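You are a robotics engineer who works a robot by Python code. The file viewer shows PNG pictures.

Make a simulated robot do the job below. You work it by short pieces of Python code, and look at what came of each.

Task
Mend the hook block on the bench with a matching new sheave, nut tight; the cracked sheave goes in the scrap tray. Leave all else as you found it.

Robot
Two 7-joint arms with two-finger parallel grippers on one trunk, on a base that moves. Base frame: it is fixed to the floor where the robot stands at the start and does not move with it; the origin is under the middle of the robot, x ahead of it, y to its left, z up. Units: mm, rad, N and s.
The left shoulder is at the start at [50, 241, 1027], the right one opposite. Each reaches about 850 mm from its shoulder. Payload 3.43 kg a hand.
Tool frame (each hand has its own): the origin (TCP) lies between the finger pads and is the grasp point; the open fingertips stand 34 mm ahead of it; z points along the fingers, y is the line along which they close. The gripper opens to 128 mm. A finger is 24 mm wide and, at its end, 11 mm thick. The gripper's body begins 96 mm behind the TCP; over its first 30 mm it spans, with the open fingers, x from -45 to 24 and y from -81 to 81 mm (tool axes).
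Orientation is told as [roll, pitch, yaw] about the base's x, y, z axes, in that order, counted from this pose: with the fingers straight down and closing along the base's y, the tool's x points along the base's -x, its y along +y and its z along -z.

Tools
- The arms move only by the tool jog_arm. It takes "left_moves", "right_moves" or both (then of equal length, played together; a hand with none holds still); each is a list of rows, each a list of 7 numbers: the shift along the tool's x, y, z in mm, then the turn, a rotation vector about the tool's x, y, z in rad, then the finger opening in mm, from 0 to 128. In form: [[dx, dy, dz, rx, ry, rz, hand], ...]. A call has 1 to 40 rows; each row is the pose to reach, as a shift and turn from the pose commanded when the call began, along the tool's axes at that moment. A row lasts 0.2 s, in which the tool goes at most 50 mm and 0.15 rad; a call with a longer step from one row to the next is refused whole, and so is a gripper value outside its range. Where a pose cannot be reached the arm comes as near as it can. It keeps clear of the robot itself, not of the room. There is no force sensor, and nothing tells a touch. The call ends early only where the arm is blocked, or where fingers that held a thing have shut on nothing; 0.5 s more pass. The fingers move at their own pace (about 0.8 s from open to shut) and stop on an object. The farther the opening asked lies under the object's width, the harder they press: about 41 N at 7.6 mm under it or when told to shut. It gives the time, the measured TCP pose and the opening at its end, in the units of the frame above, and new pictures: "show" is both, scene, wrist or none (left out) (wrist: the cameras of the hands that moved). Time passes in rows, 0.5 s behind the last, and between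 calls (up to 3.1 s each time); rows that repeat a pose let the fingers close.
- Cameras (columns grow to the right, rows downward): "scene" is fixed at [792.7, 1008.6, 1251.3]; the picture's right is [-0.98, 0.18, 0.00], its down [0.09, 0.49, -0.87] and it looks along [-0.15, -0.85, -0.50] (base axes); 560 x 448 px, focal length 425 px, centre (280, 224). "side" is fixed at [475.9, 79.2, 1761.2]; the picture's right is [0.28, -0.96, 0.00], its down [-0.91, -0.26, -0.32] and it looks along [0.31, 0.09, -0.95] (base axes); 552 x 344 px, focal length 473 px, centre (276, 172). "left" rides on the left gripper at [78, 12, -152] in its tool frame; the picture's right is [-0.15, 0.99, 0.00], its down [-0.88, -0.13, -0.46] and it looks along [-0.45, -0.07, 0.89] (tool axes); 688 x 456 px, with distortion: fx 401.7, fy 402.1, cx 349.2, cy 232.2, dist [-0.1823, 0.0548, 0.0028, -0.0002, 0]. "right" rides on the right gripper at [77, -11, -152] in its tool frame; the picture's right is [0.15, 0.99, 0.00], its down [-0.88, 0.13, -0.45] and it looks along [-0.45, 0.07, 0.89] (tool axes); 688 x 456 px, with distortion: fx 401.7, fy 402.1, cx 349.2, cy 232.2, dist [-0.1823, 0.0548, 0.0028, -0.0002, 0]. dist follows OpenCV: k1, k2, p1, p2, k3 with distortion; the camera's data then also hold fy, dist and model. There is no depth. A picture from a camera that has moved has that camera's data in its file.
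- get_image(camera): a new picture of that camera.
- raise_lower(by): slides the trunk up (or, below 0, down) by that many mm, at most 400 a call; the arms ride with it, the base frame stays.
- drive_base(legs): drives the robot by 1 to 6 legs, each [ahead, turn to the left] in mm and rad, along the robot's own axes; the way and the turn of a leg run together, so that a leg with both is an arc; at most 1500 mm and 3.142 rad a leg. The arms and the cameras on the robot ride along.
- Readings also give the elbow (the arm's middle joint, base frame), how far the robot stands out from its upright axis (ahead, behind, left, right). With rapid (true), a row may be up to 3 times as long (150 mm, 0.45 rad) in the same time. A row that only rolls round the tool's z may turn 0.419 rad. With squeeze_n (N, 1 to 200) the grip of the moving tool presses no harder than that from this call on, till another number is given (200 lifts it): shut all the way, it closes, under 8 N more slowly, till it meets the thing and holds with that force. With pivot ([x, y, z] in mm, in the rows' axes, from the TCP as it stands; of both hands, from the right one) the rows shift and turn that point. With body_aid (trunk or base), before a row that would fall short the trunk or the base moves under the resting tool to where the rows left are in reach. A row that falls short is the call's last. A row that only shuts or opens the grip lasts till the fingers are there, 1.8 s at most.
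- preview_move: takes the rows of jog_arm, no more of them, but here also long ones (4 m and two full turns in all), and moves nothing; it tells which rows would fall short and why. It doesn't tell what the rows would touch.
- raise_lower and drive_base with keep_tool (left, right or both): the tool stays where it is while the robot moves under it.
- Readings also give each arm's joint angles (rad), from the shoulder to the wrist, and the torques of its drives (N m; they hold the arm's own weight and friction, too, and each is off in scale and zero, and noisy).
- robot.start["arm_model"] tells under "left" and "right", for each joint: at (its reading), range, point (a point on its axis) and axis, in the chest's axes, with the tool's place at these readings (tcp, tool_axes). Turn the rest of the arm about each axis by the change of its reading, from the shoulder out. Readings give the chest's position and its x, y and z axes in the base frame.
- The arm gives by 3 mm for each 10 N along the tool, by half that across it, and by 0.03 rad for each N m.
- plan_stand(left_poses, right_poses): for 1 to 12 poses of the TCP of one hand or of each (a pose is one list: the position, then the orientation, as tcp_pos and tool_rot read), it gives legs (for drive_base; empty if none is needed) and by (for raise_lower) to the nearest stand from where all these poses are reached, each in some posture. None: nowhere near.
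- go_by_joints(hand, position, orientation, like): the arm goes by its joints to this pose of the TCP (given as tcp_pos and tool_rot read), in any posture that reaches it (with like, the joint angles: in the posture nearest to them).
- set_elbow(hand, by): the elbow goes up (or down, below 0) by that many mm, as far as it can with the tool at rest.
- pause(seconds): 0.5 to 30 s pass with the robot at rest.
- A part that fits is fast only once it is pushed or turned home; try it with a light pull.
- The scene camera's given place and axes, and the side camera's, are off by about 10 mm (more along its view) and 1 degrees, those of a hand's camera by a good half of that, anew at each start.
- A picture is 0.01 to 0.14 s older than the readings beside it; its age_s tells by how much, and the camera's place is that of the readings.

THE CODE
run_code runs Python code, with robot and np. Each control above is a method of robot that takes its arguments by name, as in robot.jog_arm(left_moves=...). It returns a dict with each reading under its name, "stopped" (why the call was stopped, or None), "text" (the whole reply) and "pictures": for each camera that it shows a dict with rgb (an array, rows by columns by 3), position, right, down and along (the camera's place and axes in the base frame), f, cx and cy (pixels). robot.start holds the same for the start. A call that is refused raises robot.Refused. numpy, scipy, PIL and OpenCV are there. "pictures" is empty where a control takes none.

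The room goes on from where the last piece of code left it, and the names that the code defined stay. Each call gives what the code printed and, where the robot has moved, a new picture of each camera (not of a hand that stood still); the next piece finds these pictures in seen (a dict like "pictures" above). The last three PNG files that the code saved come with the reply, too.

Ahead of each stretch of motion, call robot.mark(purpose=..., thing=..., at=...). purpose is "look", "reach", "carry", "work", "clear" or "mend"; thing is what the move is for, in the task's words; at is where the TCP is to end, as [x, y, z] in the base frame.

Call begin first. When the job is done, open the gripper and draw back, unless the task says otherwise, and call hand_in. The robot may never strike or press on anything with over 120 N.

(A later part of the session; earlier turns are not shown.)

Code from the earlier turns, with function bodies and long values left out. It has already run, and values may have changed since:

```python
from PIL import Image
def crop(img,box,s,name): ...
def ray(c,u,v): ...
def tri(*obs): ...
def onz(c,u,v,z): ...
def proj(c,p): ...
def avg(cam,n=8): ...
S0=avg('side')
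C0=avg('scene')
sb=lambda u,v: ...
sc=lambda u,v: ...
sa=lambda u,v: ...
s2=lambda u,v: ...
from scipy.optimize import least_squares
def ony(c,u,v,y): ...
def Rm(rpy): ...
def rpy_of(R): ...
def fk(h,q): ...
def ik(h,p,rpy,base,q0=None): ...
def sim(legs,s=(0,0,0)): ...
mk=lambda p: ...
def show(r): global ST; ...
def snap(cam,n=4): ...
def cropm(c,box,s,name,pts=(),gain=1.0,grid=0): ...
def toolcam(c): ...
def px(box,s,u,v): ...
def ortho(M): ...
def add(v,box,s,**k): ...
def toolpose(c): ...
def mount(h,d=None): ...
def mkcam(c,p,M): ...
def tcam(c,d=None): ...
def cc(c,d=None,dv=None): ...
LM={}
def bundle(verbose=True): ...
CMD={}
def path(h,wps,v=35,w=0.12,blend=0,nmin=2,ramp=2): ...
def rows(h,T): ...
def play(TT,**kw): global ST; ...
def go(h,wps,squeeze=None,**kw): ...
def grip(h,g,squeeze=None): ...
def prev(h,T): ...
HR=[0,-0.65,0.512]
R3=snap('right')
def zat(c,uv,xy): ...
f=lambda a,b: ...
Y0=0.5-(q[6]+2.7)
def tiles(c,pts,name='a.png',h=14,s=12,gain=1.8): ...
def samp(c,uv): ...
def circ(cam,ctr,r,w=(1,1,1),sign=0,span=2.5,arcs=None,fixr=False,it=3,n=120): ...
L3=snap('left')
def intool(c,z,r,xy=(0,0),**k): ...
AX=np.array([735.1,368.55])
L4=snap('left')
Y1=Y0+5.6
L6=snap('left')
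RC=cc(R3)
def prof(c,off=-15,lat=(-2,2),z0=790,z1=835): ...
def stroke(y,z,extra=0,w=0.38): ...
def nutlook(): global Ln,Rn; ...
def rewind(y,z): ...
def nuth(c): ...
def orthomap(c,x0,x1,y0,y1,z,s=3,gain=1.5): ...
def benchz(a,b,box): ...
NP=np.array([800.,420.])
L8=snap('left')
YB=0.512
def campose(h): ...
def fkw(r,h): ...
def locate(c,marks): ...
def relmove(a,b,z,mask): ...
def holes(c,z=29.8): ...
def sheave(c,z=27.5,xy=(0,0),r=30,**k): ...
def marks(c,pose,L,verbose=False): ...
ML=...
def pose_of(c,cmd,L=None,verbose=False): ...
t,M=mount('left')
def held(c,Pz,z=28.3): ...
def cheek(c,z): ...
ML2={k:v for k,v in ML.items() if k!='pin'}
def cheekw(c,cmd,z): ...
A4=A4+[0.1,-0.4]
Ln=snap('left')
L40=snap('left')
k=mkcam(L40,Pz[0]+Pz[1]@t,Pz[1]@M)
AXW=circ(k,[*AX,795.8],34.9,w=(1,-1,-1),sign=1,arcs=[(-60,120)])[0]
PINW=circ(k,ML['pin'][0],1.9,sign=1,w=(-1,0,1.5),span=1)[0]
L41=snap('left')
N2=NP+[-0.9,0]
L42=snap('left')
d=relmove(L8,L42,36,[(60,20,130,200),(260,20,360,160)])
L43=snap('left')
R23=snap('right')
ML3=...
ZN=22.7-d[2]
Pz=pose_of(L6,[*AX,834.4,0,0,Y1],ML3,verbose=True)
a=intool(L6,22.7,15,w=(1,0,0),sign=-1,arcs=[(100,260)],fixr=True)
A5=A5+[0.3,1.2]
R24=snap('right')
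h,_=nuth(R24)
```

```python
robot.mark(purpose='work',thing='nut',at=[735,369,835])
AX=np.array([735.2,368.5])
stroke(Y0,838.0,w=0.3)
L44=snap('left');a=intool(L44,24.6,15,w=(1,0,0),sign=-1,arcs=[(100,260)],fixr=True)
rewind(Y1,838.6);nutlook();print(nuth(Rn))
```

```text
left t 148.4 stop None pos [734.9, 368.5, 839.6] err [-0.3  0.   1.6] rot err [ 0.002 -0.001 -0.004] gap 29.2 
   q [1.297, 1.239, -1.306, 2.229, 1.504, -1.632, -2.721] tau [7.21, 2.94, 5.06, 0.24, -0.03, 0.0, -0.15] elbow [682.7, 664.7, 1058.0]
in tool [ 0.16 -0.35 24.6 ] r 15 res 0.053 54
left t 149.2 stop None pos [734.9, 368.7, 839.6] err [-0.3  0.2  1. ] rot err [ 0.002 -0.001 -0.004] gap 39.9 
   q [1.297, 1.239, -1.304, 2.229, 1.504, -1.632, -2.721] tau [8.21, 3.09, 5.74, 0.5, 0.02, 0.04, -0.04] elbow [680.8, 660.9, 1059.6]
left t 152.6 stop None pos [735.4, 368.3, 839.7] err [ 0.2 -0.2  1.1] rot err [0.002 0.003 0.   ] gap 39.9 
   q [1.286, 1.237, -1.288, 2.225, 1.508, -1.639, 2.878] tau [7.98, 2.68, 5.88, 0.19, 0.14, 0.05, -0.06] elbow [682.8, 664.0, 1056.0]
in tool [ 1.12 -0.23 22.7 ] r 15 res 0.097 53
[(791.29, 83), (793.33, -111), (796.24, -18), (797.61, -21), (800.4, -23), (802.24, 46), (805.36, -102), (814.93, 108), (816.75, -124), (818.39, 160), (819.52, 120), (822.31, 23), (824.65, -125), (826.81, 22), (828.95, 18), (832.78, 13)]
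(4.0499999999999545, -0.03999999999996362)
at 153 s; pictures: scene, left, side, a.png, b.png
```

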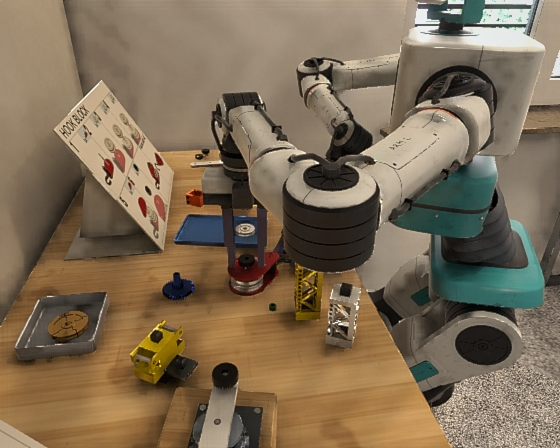

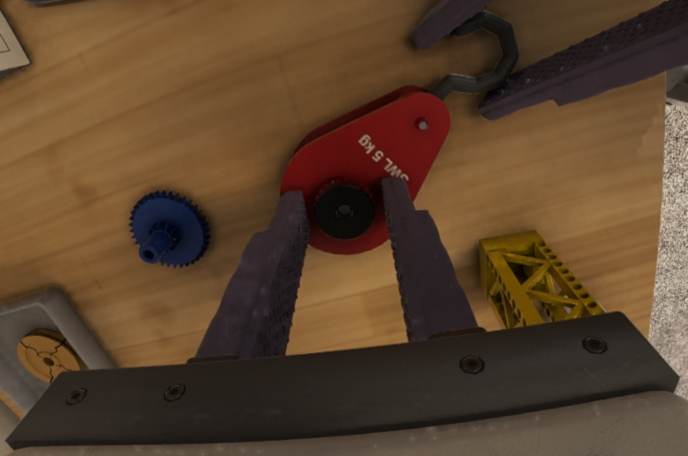

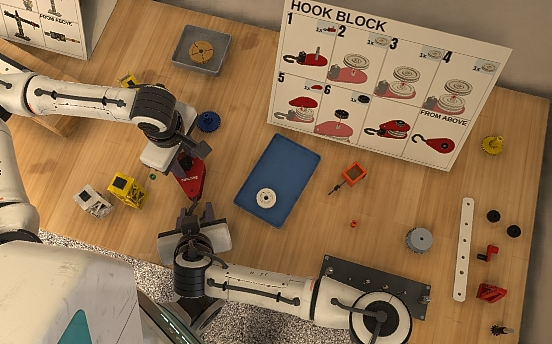

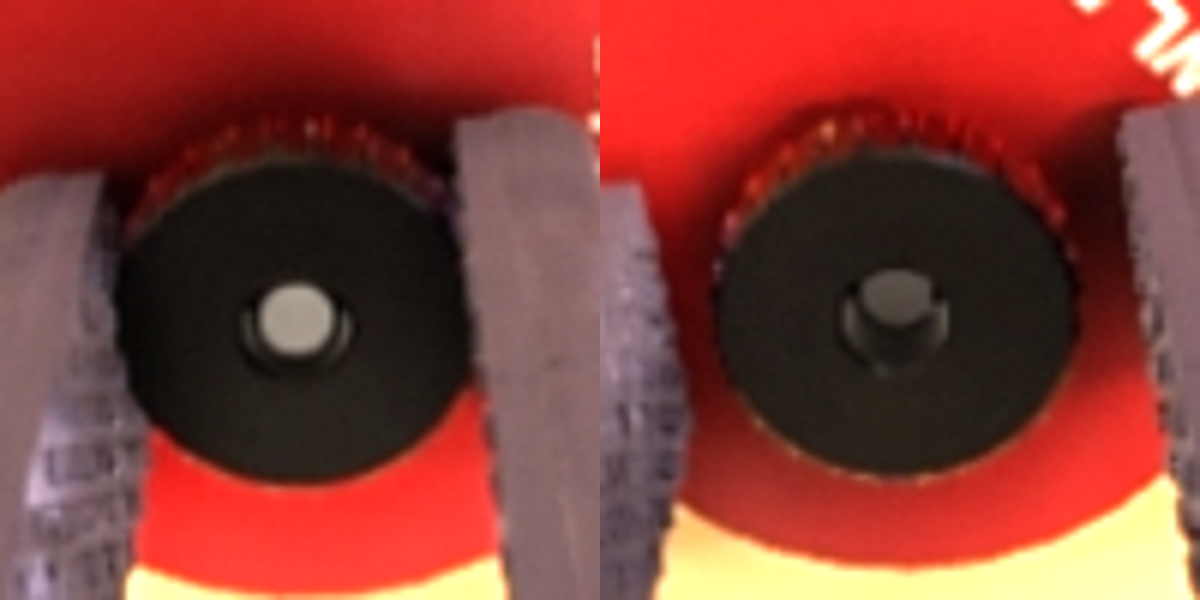

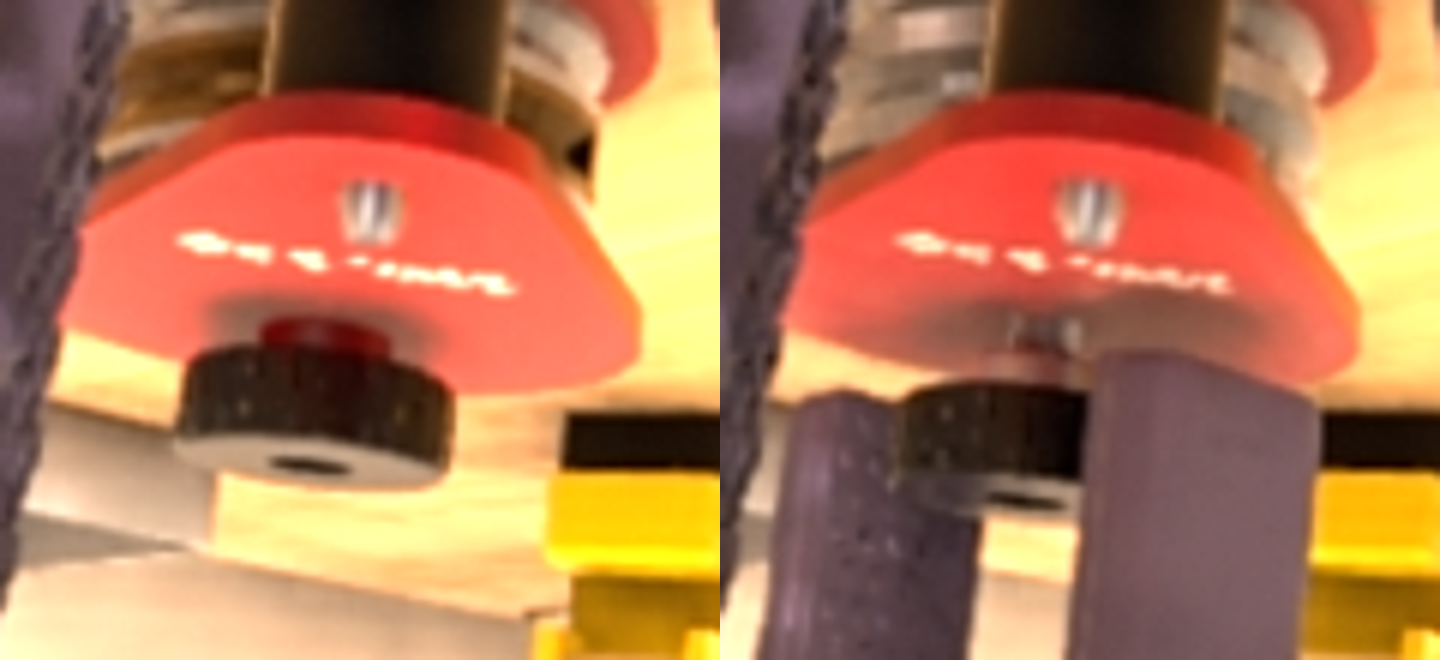

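```python
h0=nuth(Rn)[0]
for k in range(3):
    z=CMD['left'][2]-1.114
    grip('left',0,squeeze=25);stroke(Y0,z);rewind(Y1,z);nutlook()
    h,tb=nuth(Rn);print('STROKE',k+2,'nut',h,'block',tb)
    if abs(h0-1.114-h)>0.4: break
    h0=h
```

```text
left t 153.7 stop None pos [735.8, 369.0, 838.2] err [ 0.6  0.5 -0.4] rot err [0.    0.003 0.001] gap 28.8 
   q [1.283, 1.237, -1.288, 2.225, 1.506, -1.637, 2.88] tau [8.08, 3.03, 5.65, 0.42, 0.11, 0.02, -0.08] elbow [682.8, 662.8, 1058.3]
left t 157.4 stop None pos [737.0, 369.1, 836.9] err [ 1.8  0.6 -0.6] rot err [ 0.001  0.002 -0.005] gap 28.8 
   q [1.302, 1.239, -1.314, 2.225, 1.504, -1.625, -2.726] tau [8.09, 2.97, 6.08, 0.39, -0.2, 0.05, -0.14] elbow [684.2, 663.6, 1058.9]
left t 158.2 stop None pos [737.2, 369.0, 836.9] err [ 2.   0.5 -0.6] rot err [ 0.001  0.002 -0.003] gap 39.7 
   q [1.302, 1.241, -1.314, 2.225, 1.504, -1.625, -2.724] tau [8.37, 3.01, 5.67, 0.31, 0.08, 0.06, -0.08] elbow [681.6, 666.1, 1060.9]
left t 161.7 stop None pos [736.1, 368.2, 838.3] err [ 0.9 -0.3  0.8] rot err [-0.     0.004  0.001] gap 39.7 
   q [1.227, 1.232, -1.234, 2.224, 1.491, -1.648, 2.876] tau [8.1, 2.79, 5.84, 0.27, -0.03, 0.07, -0.09] elbow [681.9, 662.3, 1051.1]
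in tool [ 1.13  0.02 22.7 ] r 15 res 0.053 51
[(791.23, 99), (793.27, -120), (796.31, -22), (797.58, -25), (801.04, 22), (804.18, -82), (813.7, 99), (815.61, -125), (817.22, 164), (818.67, 126), (822.44, 18), (824.53, -134), (826.95, 23), (828.85, 17), (832.67, 16)]
STROKE 2 nut 2.92999999999995 block -0.10000000000002274
left t 162.8 stop None pos [736.0, 368.2, 838.2] err [ 0.8 -0.3  0.7] rot err [-0.     0.004  0.001] gap 28.6 
   q [1.227, 1.234, -1.234, 2.224, 1.491, -1.648, 2.876] tau [8.27, 3.4, 5.62, 0.72, -0.02, 0.06, -0.1] elbow [681.9, 662.3, 1051.1]
left t 166.4 stop None pos [736.4, 369.4, 836.8] err [1.2 0.9 0.4] rot err [ 0.002  0.002 -0.   ] gap 28.6 
   q [1.276, 1.237, -1.293, 2.225, 1.496, -1.628, -2.723] tau [8.2, 3.18, 6.08, 0.46, -0.12, 0.18, -0.12] elbow [682.8, 662.8, 1056.7]
left t 167.3 stop None pos [736.5, 369.5, 836.7] err [1.3 1.  0.3] rot err [ 0.002  0.002 -0.   ] gap 39.5 
   q [1.276, 1.237, -1.293, 2.225, 1.496, -1.627, -2.723] tau [8.57, 2.66, 5.77, 0.71, 0.06, 0.0, -0.05] elbow [682.8, 662.8, 1056.7]
left t 170.8 stop None pos [735.2, 367.9, 836.8] err [ 0.  -0.6  0.4] rot err [0.004 0.    0.   ] gap 39.5 
   q [1.244, 1.23, -1.257, 2.227, 1.487, -1.644, 2.883] tau [8.07, 3.68, 5.61, 0.47, 0.02, 0.1, -0.1] elbow [683.5, 662.6, 1052.9]
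in tool [ 0.26 -0.96 22.7 ] r 15 res 0.097 53
[(791.25, 93), (793.31, -119), (796.22, -30), (798.04, -26), (799.85, 16), (802.95, -58), (812.69, 101), (814.59, -123), (816.16, 163), (818.09, 107), (820.98, -14), (822.59, 15), (824.55, -130), (827.31, 21), (828.91, 19), (832.86, 17)]
STROKE 3 nut 1.6600000000000819 block -0.06000000000005912
left t 171.7 stop None pos [735.6, 368.1, 836.8] err [ 0.4 -0.4  0.4] rot err [ 0.003 -0.001  0.004] gap 28.4 
   q [1.244, 1.23, -1.257, 2.225, 1.487, -1.642, 2.882] tau [8.43, 2.79, 5.59, 0.66, 0.06, 0.03, -0.1] elbow [683.5, 662.6, 1052.9]
left t 175.3 stop None pos [735.9, 369.0, 835.1] err [ 0.7  0.5 -0.2] rot err [0.002 0.001 0.003] gap 28.4 
   q [1.295, 1.239, -1.318, 2.227, 1.496, -1.62, -2.719] tau [7.94, 2.64, 5.93, 0.35, -0.01, -0.19, -0.13] elbow [679.6, 664.0, 1058.7]
left t 176.0 stop None pos [735.5, 369.0, 836.3] err [0.3 0.5 1. ] rot err [0.002 0.001 0.003] gap 39.7 
   q [1.297, 1.239, -1.316, 2.227, 1.497, -1.621, -2.719] tau [7.96, 3.26, 5.44, 0.27, -0.06, 0.13, -0.13] elbow [679.6, 664.0, 1058.7]
left t 179.4 stop None pos [735.0, 368.1, 834.8] err [-0.2 -0.4 -0.5] rot err [ 0.002 -0.     0.001] gap 39.7 
   q [1.251, 1.236, -1.264, 2.229, 1.492, -1.639, 2.882] tau [8.01, 3.56, 5.96, 0.55, 0.02, 0.02, -0.05] elbow [679.0, 660.7, 1054.7]
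in tool [ 0.5  -0.88 22.7 ] r 15 res 0.102 53
[(791.26, 89), (793.32, -115), (796.12, -31), (798.1, -24), (801.78, -40), (811.64, 94), (813.53, -118), (815.11, 155), (816.55, 109), (818.27, 37), (820.87, -18), (822.64, 13), (824.64, -131), (827.2, 22), (829.15, 20), (832.39, 14)]
STROKE 4 nut 12.229999999999905 block -0.049999999999954525
at 179 s; pictures: scene, left, side, a.png, b.png
```

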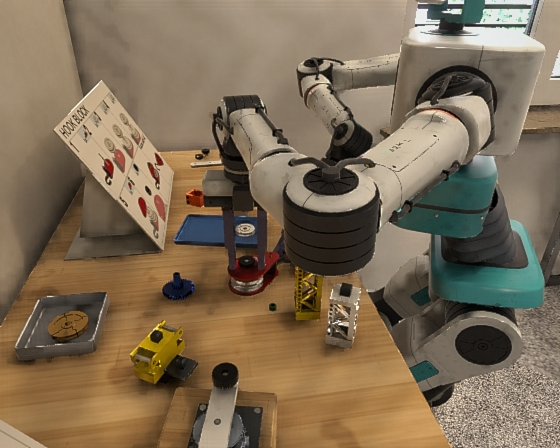

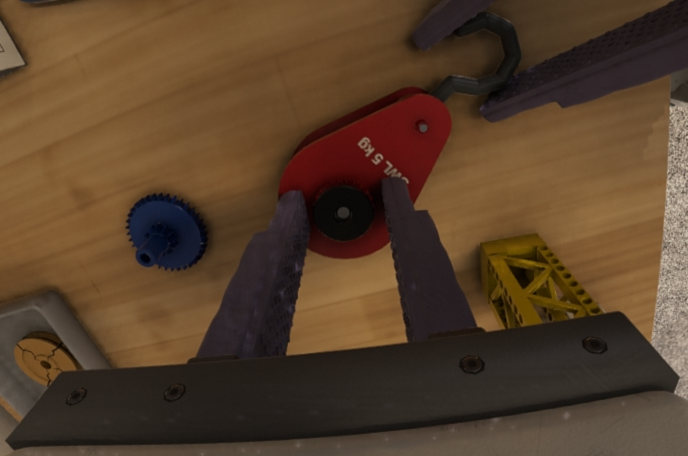

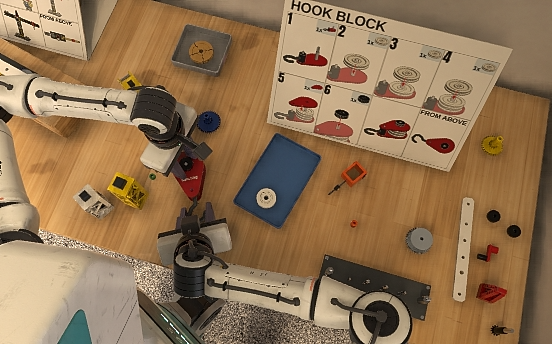

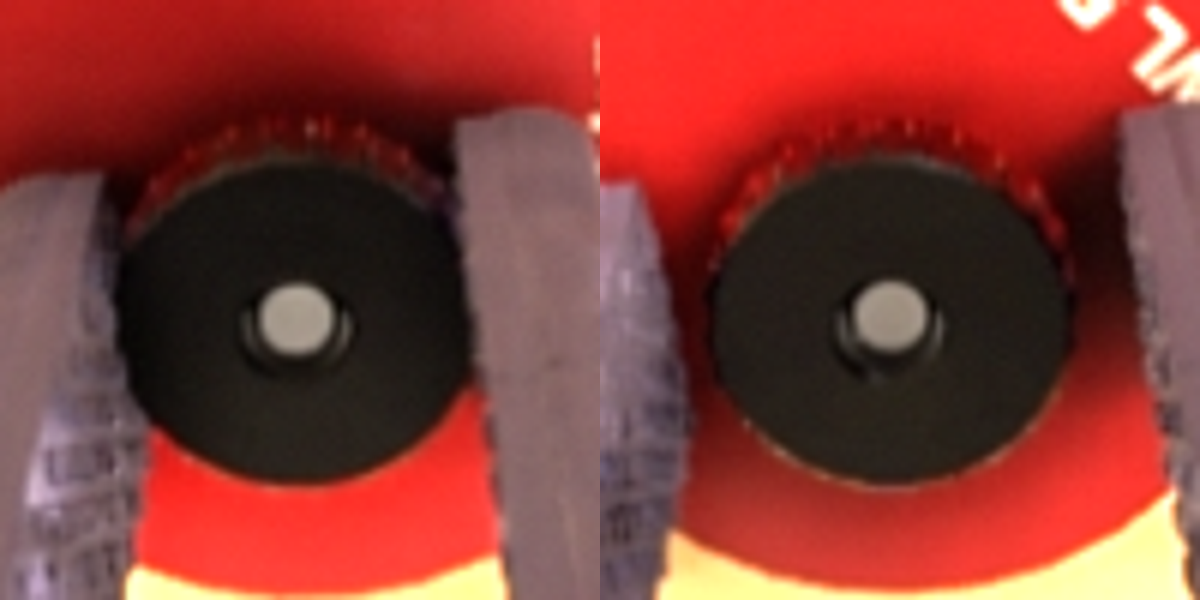

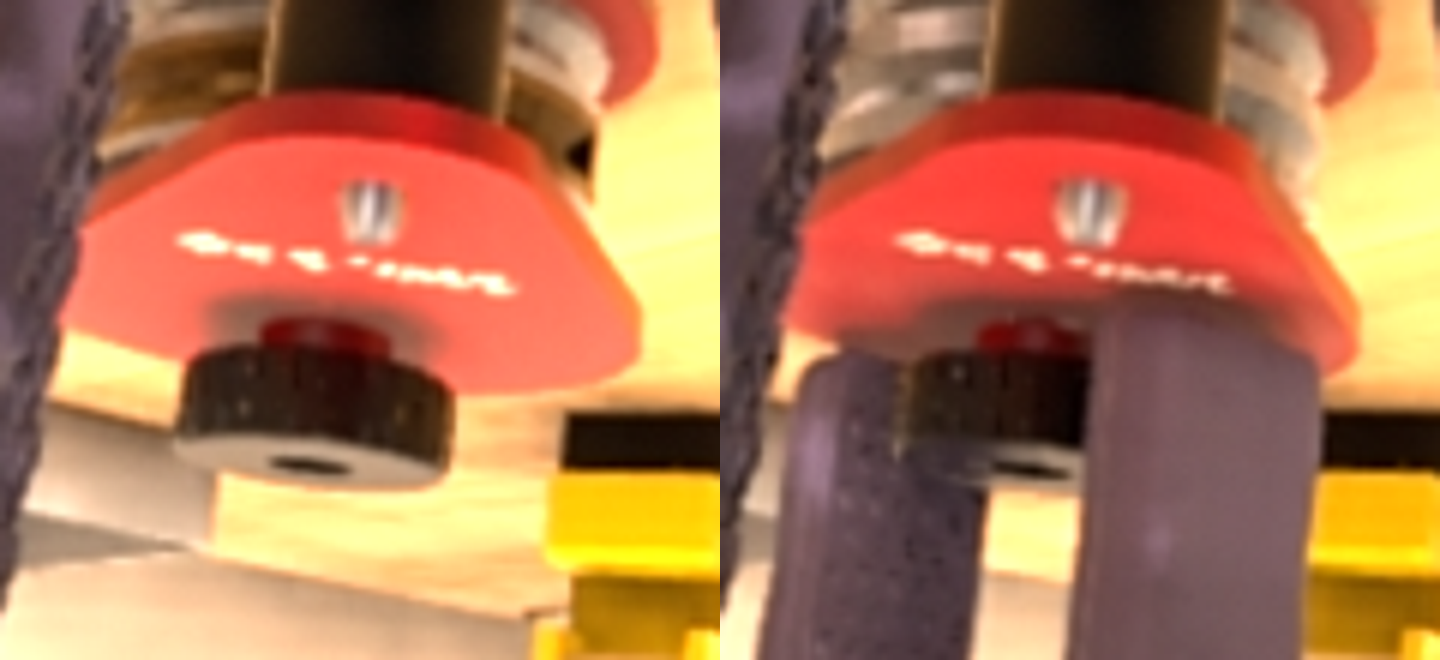

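```python
play({'left':np.array([[*(AX+[.3,0]),835.2,0,0,Y1,0]])},squeeze_n=200);A6=CMD['left'][:2].copy()
y=Y1-2.1
go('left',[[*A6,834.8,0,0,y,0]],w=0.33,ramp=1)
for k in range(8):
    if abs(ST['left_joint torques'][6]+0.1)>0.3: break
    y-=0.25;go('left',[[*A6,834.75-0.05*k,0,0,y,0]],w=0.14,ramp=0)
print(Y1-y,ST['right_tcp_pos'],ST['right_finger_gap'])
nutlook()
```

```text
left t 180.1 stop None pos [735.4, 368.3, 834.8] err [-0.1 -0.2 -0.4] rot err [ 0.002 -0.     0.002] gap 28.5 
   q [1.251, 1.236, -1.264, 2.229, 1.491, -1.639, 2.882] tau [8.3, 2.82, 5.48, 0.93, 0.27, -0.02, -0.07] elbow [679.0, 660.7, 1054.7]
left t 182.1 stop None pos [735.2, 368.0, 835.0] err [-0.3 -0.5  0.2] rot err [-0.    -0.002 -0.005] gap 28.5 
   q [1.243, 1.236, -1.264, 2.227, 1.484, -1.63, 0.775] tau [7.99, 4.61, 5.75, 0.66, -0.14, -0.55, -0.16] elbow [681.7, 662.3, 1054.5]
left t 182.8 stop None pos [735.2, 368.0, 834.9] err [-0.3 -0.5  0.1] rot err [-0.002 -0.001 -0.001] gap 28.5 
   q [1.237, 1.236, -1.258, 2.227, 1.484, -1.632, 0.527] tau [7.8, 4.13, 5.71, 0.39, -0.23, -0.64, -0.21] elbow [681.7, 662.3, 1054.5]
left t 183.5 stop None pos [735.0, 368.0, 834.9] err [-0.5 -0.5  0.2] rot err [-0.004 -0.002 -0.002] gap 28.5 
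   q [1.267, 1.237, -1.29, 2.227, 1.489, -1.621, 0.279] tau [7.91, 3.78, 5.73, 0.42, -0.13, -0.53, -0.36] elbow [681.8, 664.0, 1056.5]
left t 184.2 stop None pos [735.2, 368.3, 833.7] err [-0.3 -0.2 -0.9] rot err [-0.004  0.001  0.011] gap 28.5 
   q [1.262, 1.243, -1.285, 2.227, 1.491, -1.62, 0.038] tau [8.16, 3.57, 5.6, 0.89, -0.14, -0.4, -0.42] elbow [681.9, 665.2, 1059.7]
2.85 [636.0, 313.6, 797.0] 42.2
in tool [-0.52 -0.29 22.7 ] r 15 res 0.089 54
[(791.24, 66), (793.32, -113)]
at 184 s; pictures: scene, left, side, a.png, b.png
```

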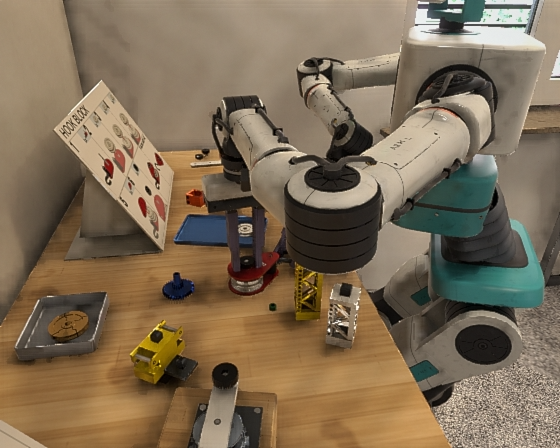

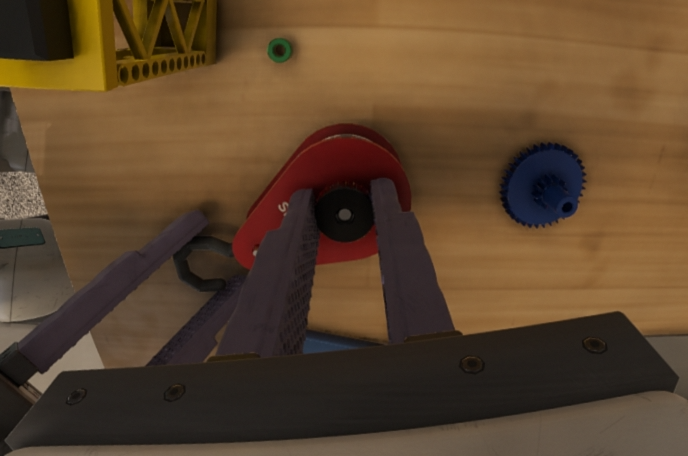

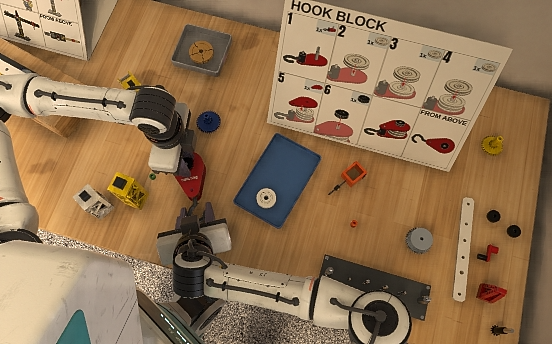

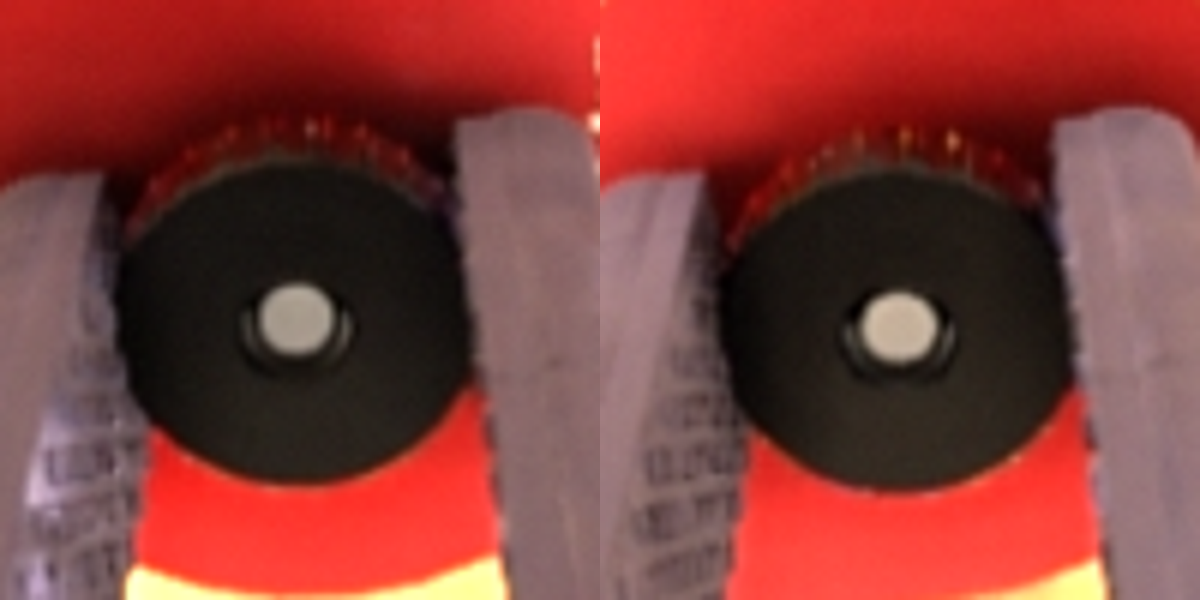

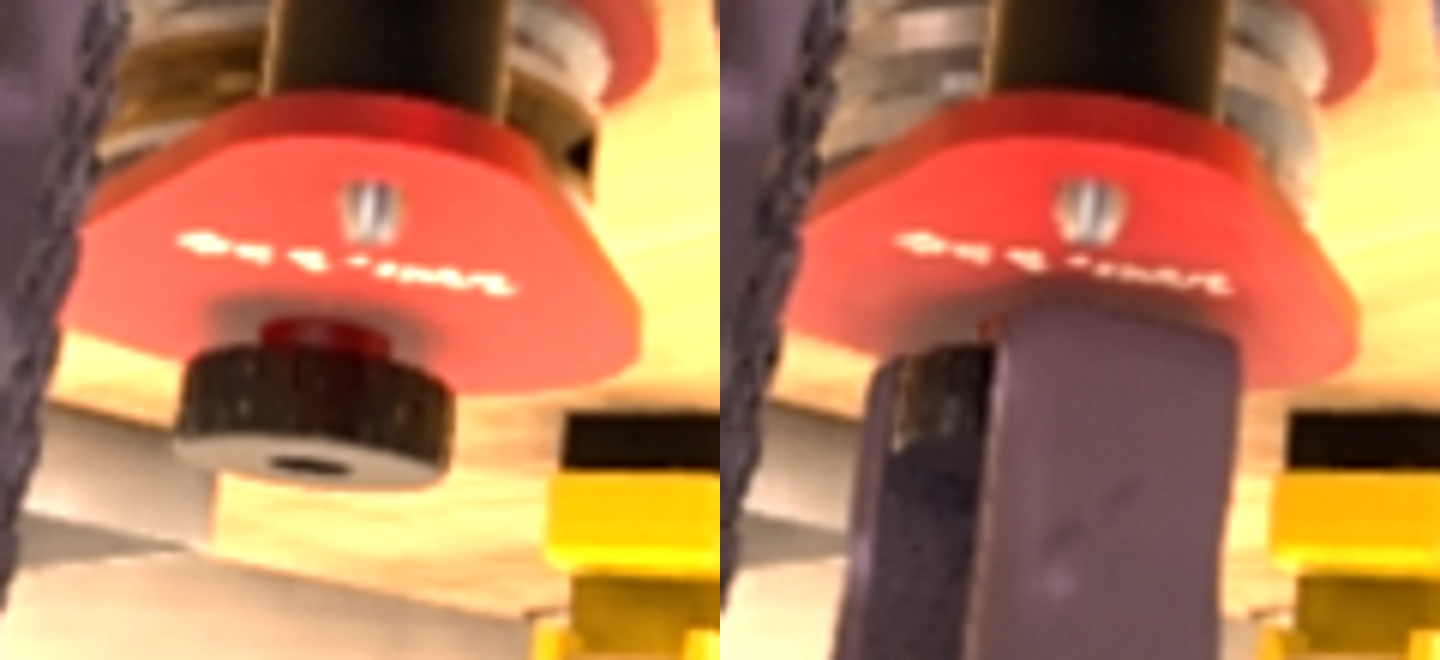

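```python
LT=[Ln];taus=[ST['left_joint torques'][6]]
for k in range(3):
    y-=0.2;go('left',[[*A6,834.6,0,0,y,0]],w=0.1,ramp=0);taus.append(ST['left_joint torques'][6]);LT.append(snap('left'))
    print(ST['right_tcp_pos'],ST['right_joint torques'])
    if taus[-1]<-0.8: break
Image.fromarray(np.vstack([cropm(c,(305,172,385,197),14,None,gain=3) for c in LT])).save('a.png')
```

```text
left t 184.9 stop None pos [736.5, 368.3, 835.5] err [ 1.  -0.2  0.9] rot err [0.002 0.001 0.017] gap 28.5 
   q [1.26, 1.237, -1.283, 2.225, 1.487, -1.628, -0.157] tau [7.67, 2.82, 5.58, 1.5, 0.16, -0.15, -0.61] elbow [680.9, 664.1, 1055.9]
[636.0, 313.4, 797.0] [9.48, -0.67, 6.91, 0.61, -0.92, -0.26, -0.3]
left t 185.8 stop None pos [737.5, 368.3, 834.1] err [ 2.  -0.2 -0.5] rot err [ 0.002 -0.005  0.013] gap 28.7 
   q [1.257, 1.237, -1.278, 2.225, 1.484, -1.628, -0.36] tau [7.64, 1.89, 4.95, 2.57, 1.07, -0.11, -0.47] elbow [682.1, 663.0, 1056.7]
[636.5, 313.9, 796.7] [10.24, 0.54, 7.18, 0.26, -1.27, -0.15, -0.17]
left t 186.7 stop None pos [738.0, 367.9, 834.2] err [ 2.5 -0.6 -0.4] rot err [ 0.002 -0.007  0.012] gap 28.6 
   q [1.255, 1.234, -1.274, 2.225, 1.48, -1.632, -0.56] tau [7.51, 1.99, 4.67, 2.16, 1.29, -0.47, -0.47] elbow [682.1, 663.0, 1056.7]
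[636.4, 313.7, 796.7] [9.85, 0.34, 7.65, -0.34, -1.03, -0.16, -0.07]
at 187 s; pictures: scene, left, side, a.png
```

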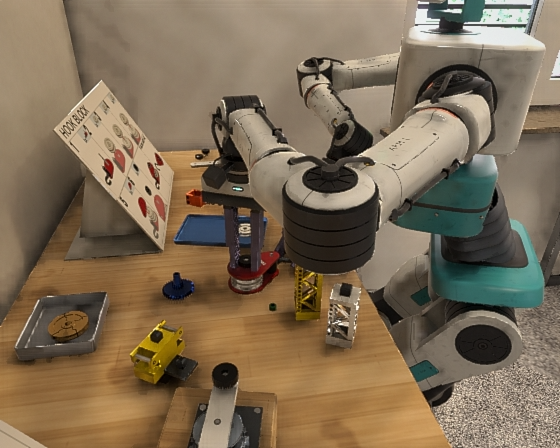

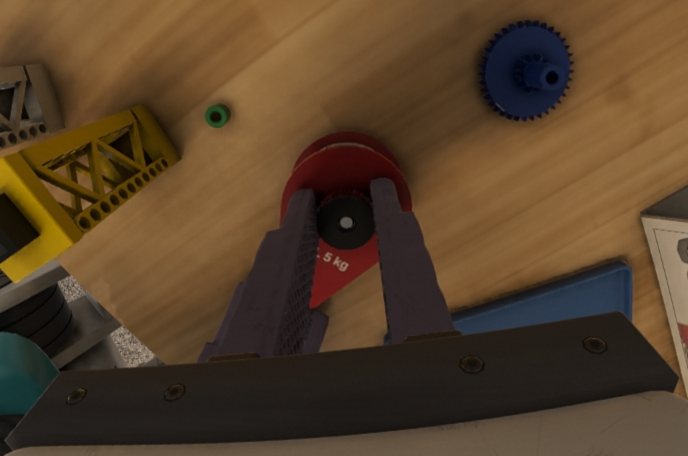

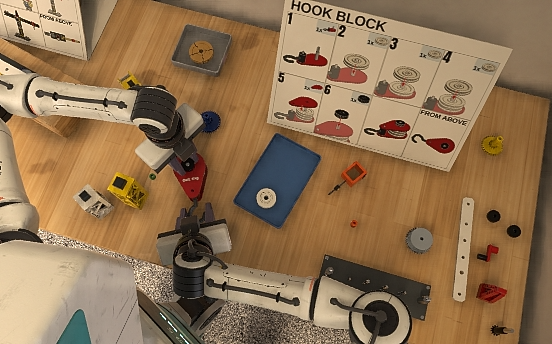

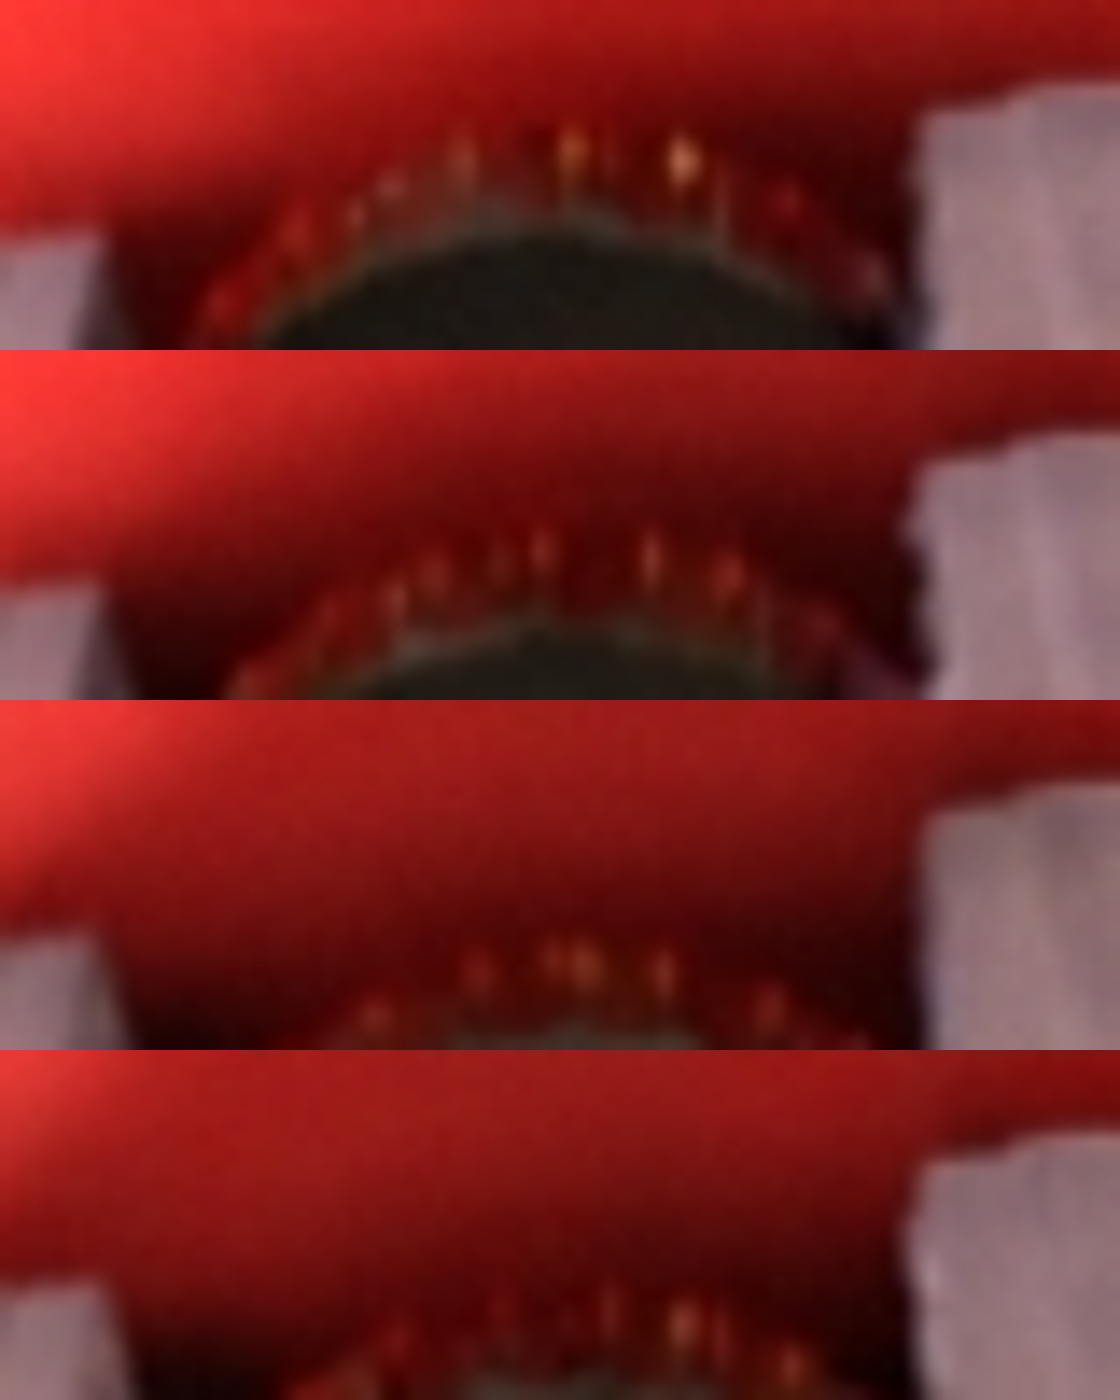

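```python
robot.mark(purpose='clear',thing='nut',at=[735,369,900])
grip('left',46)
L45=snap('left');a=intool(L45,24,15,xy=(-4,0),w=(1,0,0),sign=-1,arcs=[(90,270)],span=4);b=intool(L45,24.8,3,xy=a[0][:2],sign=1,span=2)
for c in(L3,L4):
    a=intool(c,22.7,15,w=(1,0,0),sign=-1,arcs=[(100,260)]);b=intool(c,23.5,3,sign=1,span=2)
go('left',[[*A6,900,0,0,y,60]],v=22)
R25=snap('right',8);L46=snap('left')
Image.fromarray(np.hstack([cropm(c,(285,270,385,355),7,None,gain=1.8) for c in(R3,R25)])).save('b.png')
```

```text
left t 187.2 stop None pos [734.4, 368.1, 834.4] err [-1.1 -0.4 -0.2] rot err [0.004 0.    0.005] gap 46.1 
   q [1.255, 1.23, -1.276, 2.225, 1.487, -1.635, -0.565] tau [9.0, 2.55, 5.68, 0.46, 0.11, -0.06, -0.12] elbow [679.8, 665.5, 1052.2]
in tool [-4.29  2.04 24.  ] r 15.07 res 0.054 60
in tool [-4.14  2.11 24.8 ] r 3.07 res 0.048 120
in tool [ 0.63  0.19 22.7 ] r 14.8 res 0.052 53
in tool [ 0.87  0.19 23.5 ] r 3.03 res 0.05 120
in tool [ 0.01 -0.44 22.7 ] r 14.92 res 0.053 54
in tool [ 0.09 -0.39 23.5 ] r 3.02 res 0.049 120
left t 188.7 stop None pos [735.5, 368.1, 900.4] err [ 0.  -0.4  0.4] rot err [ 0.001 -0.002  0.001] gap 58.6 
   q [1.415, 1.218, -1.21, 2.21, 1.655, -1.777, -0.553] tau [8.29, 2.26, 5.56, -0.07, -0.06, -0.04, -0.09] elbow [685.2, 656.1, 1073.2]
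at 189 s; pictures: scene, left, side, b.png
```

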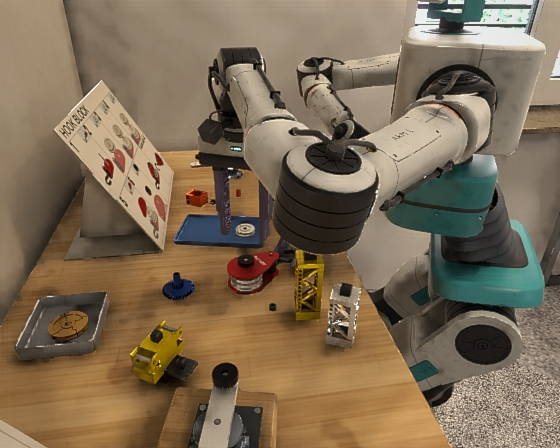

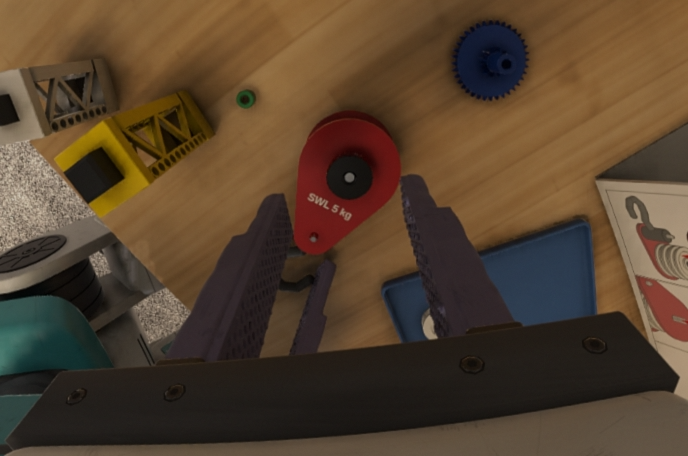

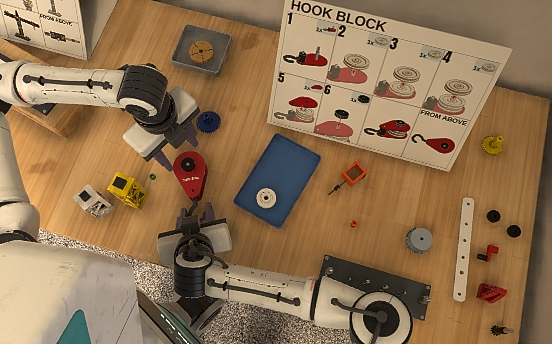

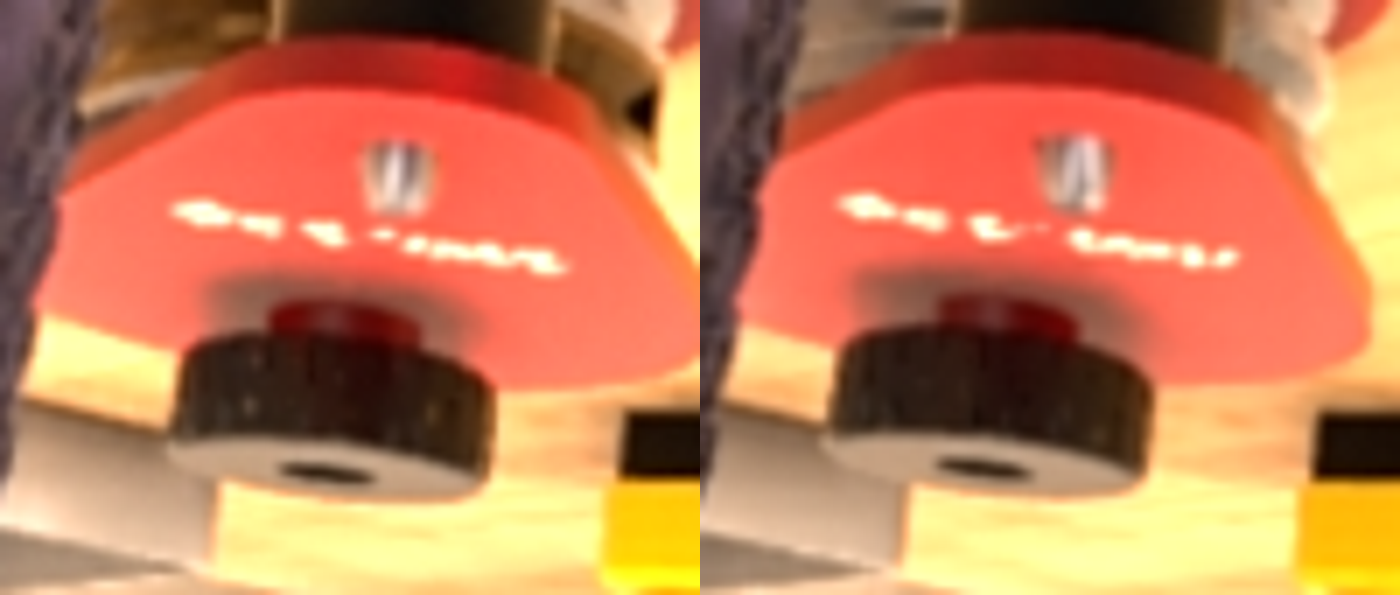

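```python
def shift(a,b,box,d0):
    X,Yy=np.meshgrid(np.arange(box[0],box[2],.5),np.arange(box[1],box[3],.5));uv=np.stack([X,Yy],-1);I=samp(a,uv)
    s=least_squares(lambda d:(samp(b,uv+d[:2]-10)*d[2]+d[3]-I).ravel(),[d0[0]+10,d0[1]+10,1,1],diff_step=.003);return (s.x[:2]-10).round(2)
print('nut top',shift(R3,R25,(321,329,344,340),(-6,-.5)),'collar/cheek',shift(R3,R25,(322,309,346,316),(-5,-.5)),'text',shift(R3,R25,(308,296,368,311),(-4.5,-.7)),'far rim',shift(R3,R25,(358,320,378,328),(-5,-.7)),shift(R3,R25,(297,315,308,322),(-5,-.5)),'pin',shift(R3,R25,(334,287,350,302),(-3.5,-.7)))
print(prof(R3,lat=(-3,0)))
```

```text
nut top [-6.12 -0.73] collar/cheek [-5.3  -0.77] text [-4.85 -0.75] far rim [-1.43 -0.89] [-4.41 -0.16] pin [-3.11 -0.83]
[(791.27, 96), (793.34, -125), (796.63, -27), (798.09, -54), (801.28, -42), (811.1, 143), (813.07, -171), (814.64, 149), (816.03, 128), (816.73, -14), (818.65, 22), (821.01, -18), (824.67, -127), (827.19, 19), (827.77, 13), (829.01, 20), (832.53, 13)]
at 189 s; pictures: none, as the robot has not moved
```

```python
robot.mark(purpose='clear',thing='hook block',at=[630,270,930])
grip('right',62)
p=CMD['right'].copy()
TR=path('right',[[p[0]-4,p[1]-2,p[2]+60,*HR,64],[630,270,930,0,-0.5,0.4,90]],v=25,blend=30)
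TL=path('left',[[745,420,980,0,0,y,90]],v=25,nmin=len(TR))
play({'right':TR,'left':TL},squeeze_n=200)
S9=snap('side');C9=snap('scene');R26=snap('right');L47=snap('left')
Image.fromarray(np.vstack([cropm(c,(0,0,552,344),2,None) for c in(S0,S9)])).save('a.png')
Image.fromarray(np.vstack([cropm(c,(0,190,380,400),3.4,None) for c in(C0,C9)])).save('b.png')
```

```text
right t 189.4 stop None pos [637.0, 311.7, 795.3] err [-0.4 -0.8 -1.6] rot err [0.005 0.001 0.004] gap 62.0 
   q [1.438, -0.117, -1.834, 1.97, 0.714, -1.161, 1.316] tau [9.4, -1.43, 7.61, 0.83, -0.63, 0.15, -0.05] elbow [513.0, -51.7, 1040.9]
right t 191.4 stop None pos [629.5, 269.5, 932.6] err [-0.5 -0.5  2.6] rot err [-0.002  0.001  0.   ] gap 90.0 
   q [1.698, -0.045, -1.477, 2.007, 1.26, -1.408, 1.206] tau [9.8, 0.74, 7.19, -1.41, -0.58, 0.1, 0.01] elbow [507.0, -74.8, 1125.0]
left t 191.4 stop None pos [745.0, 420.8, 978.9] err [ 0.   0.8 -1.1] rot err [-0.004 -0.002  0.001] gap 88.7 
   q [1.548, 1.33, -1.073, 2.138, 1.834, -1.965, -0.682] tau [7.9, 0.45, 5.58, -0.77, 0.09, -0.05, -0.06] elbow [666.0, 683.2, 1092.8]
at 191 s; pictures: scene, right, left, side, a.png, b.png
```

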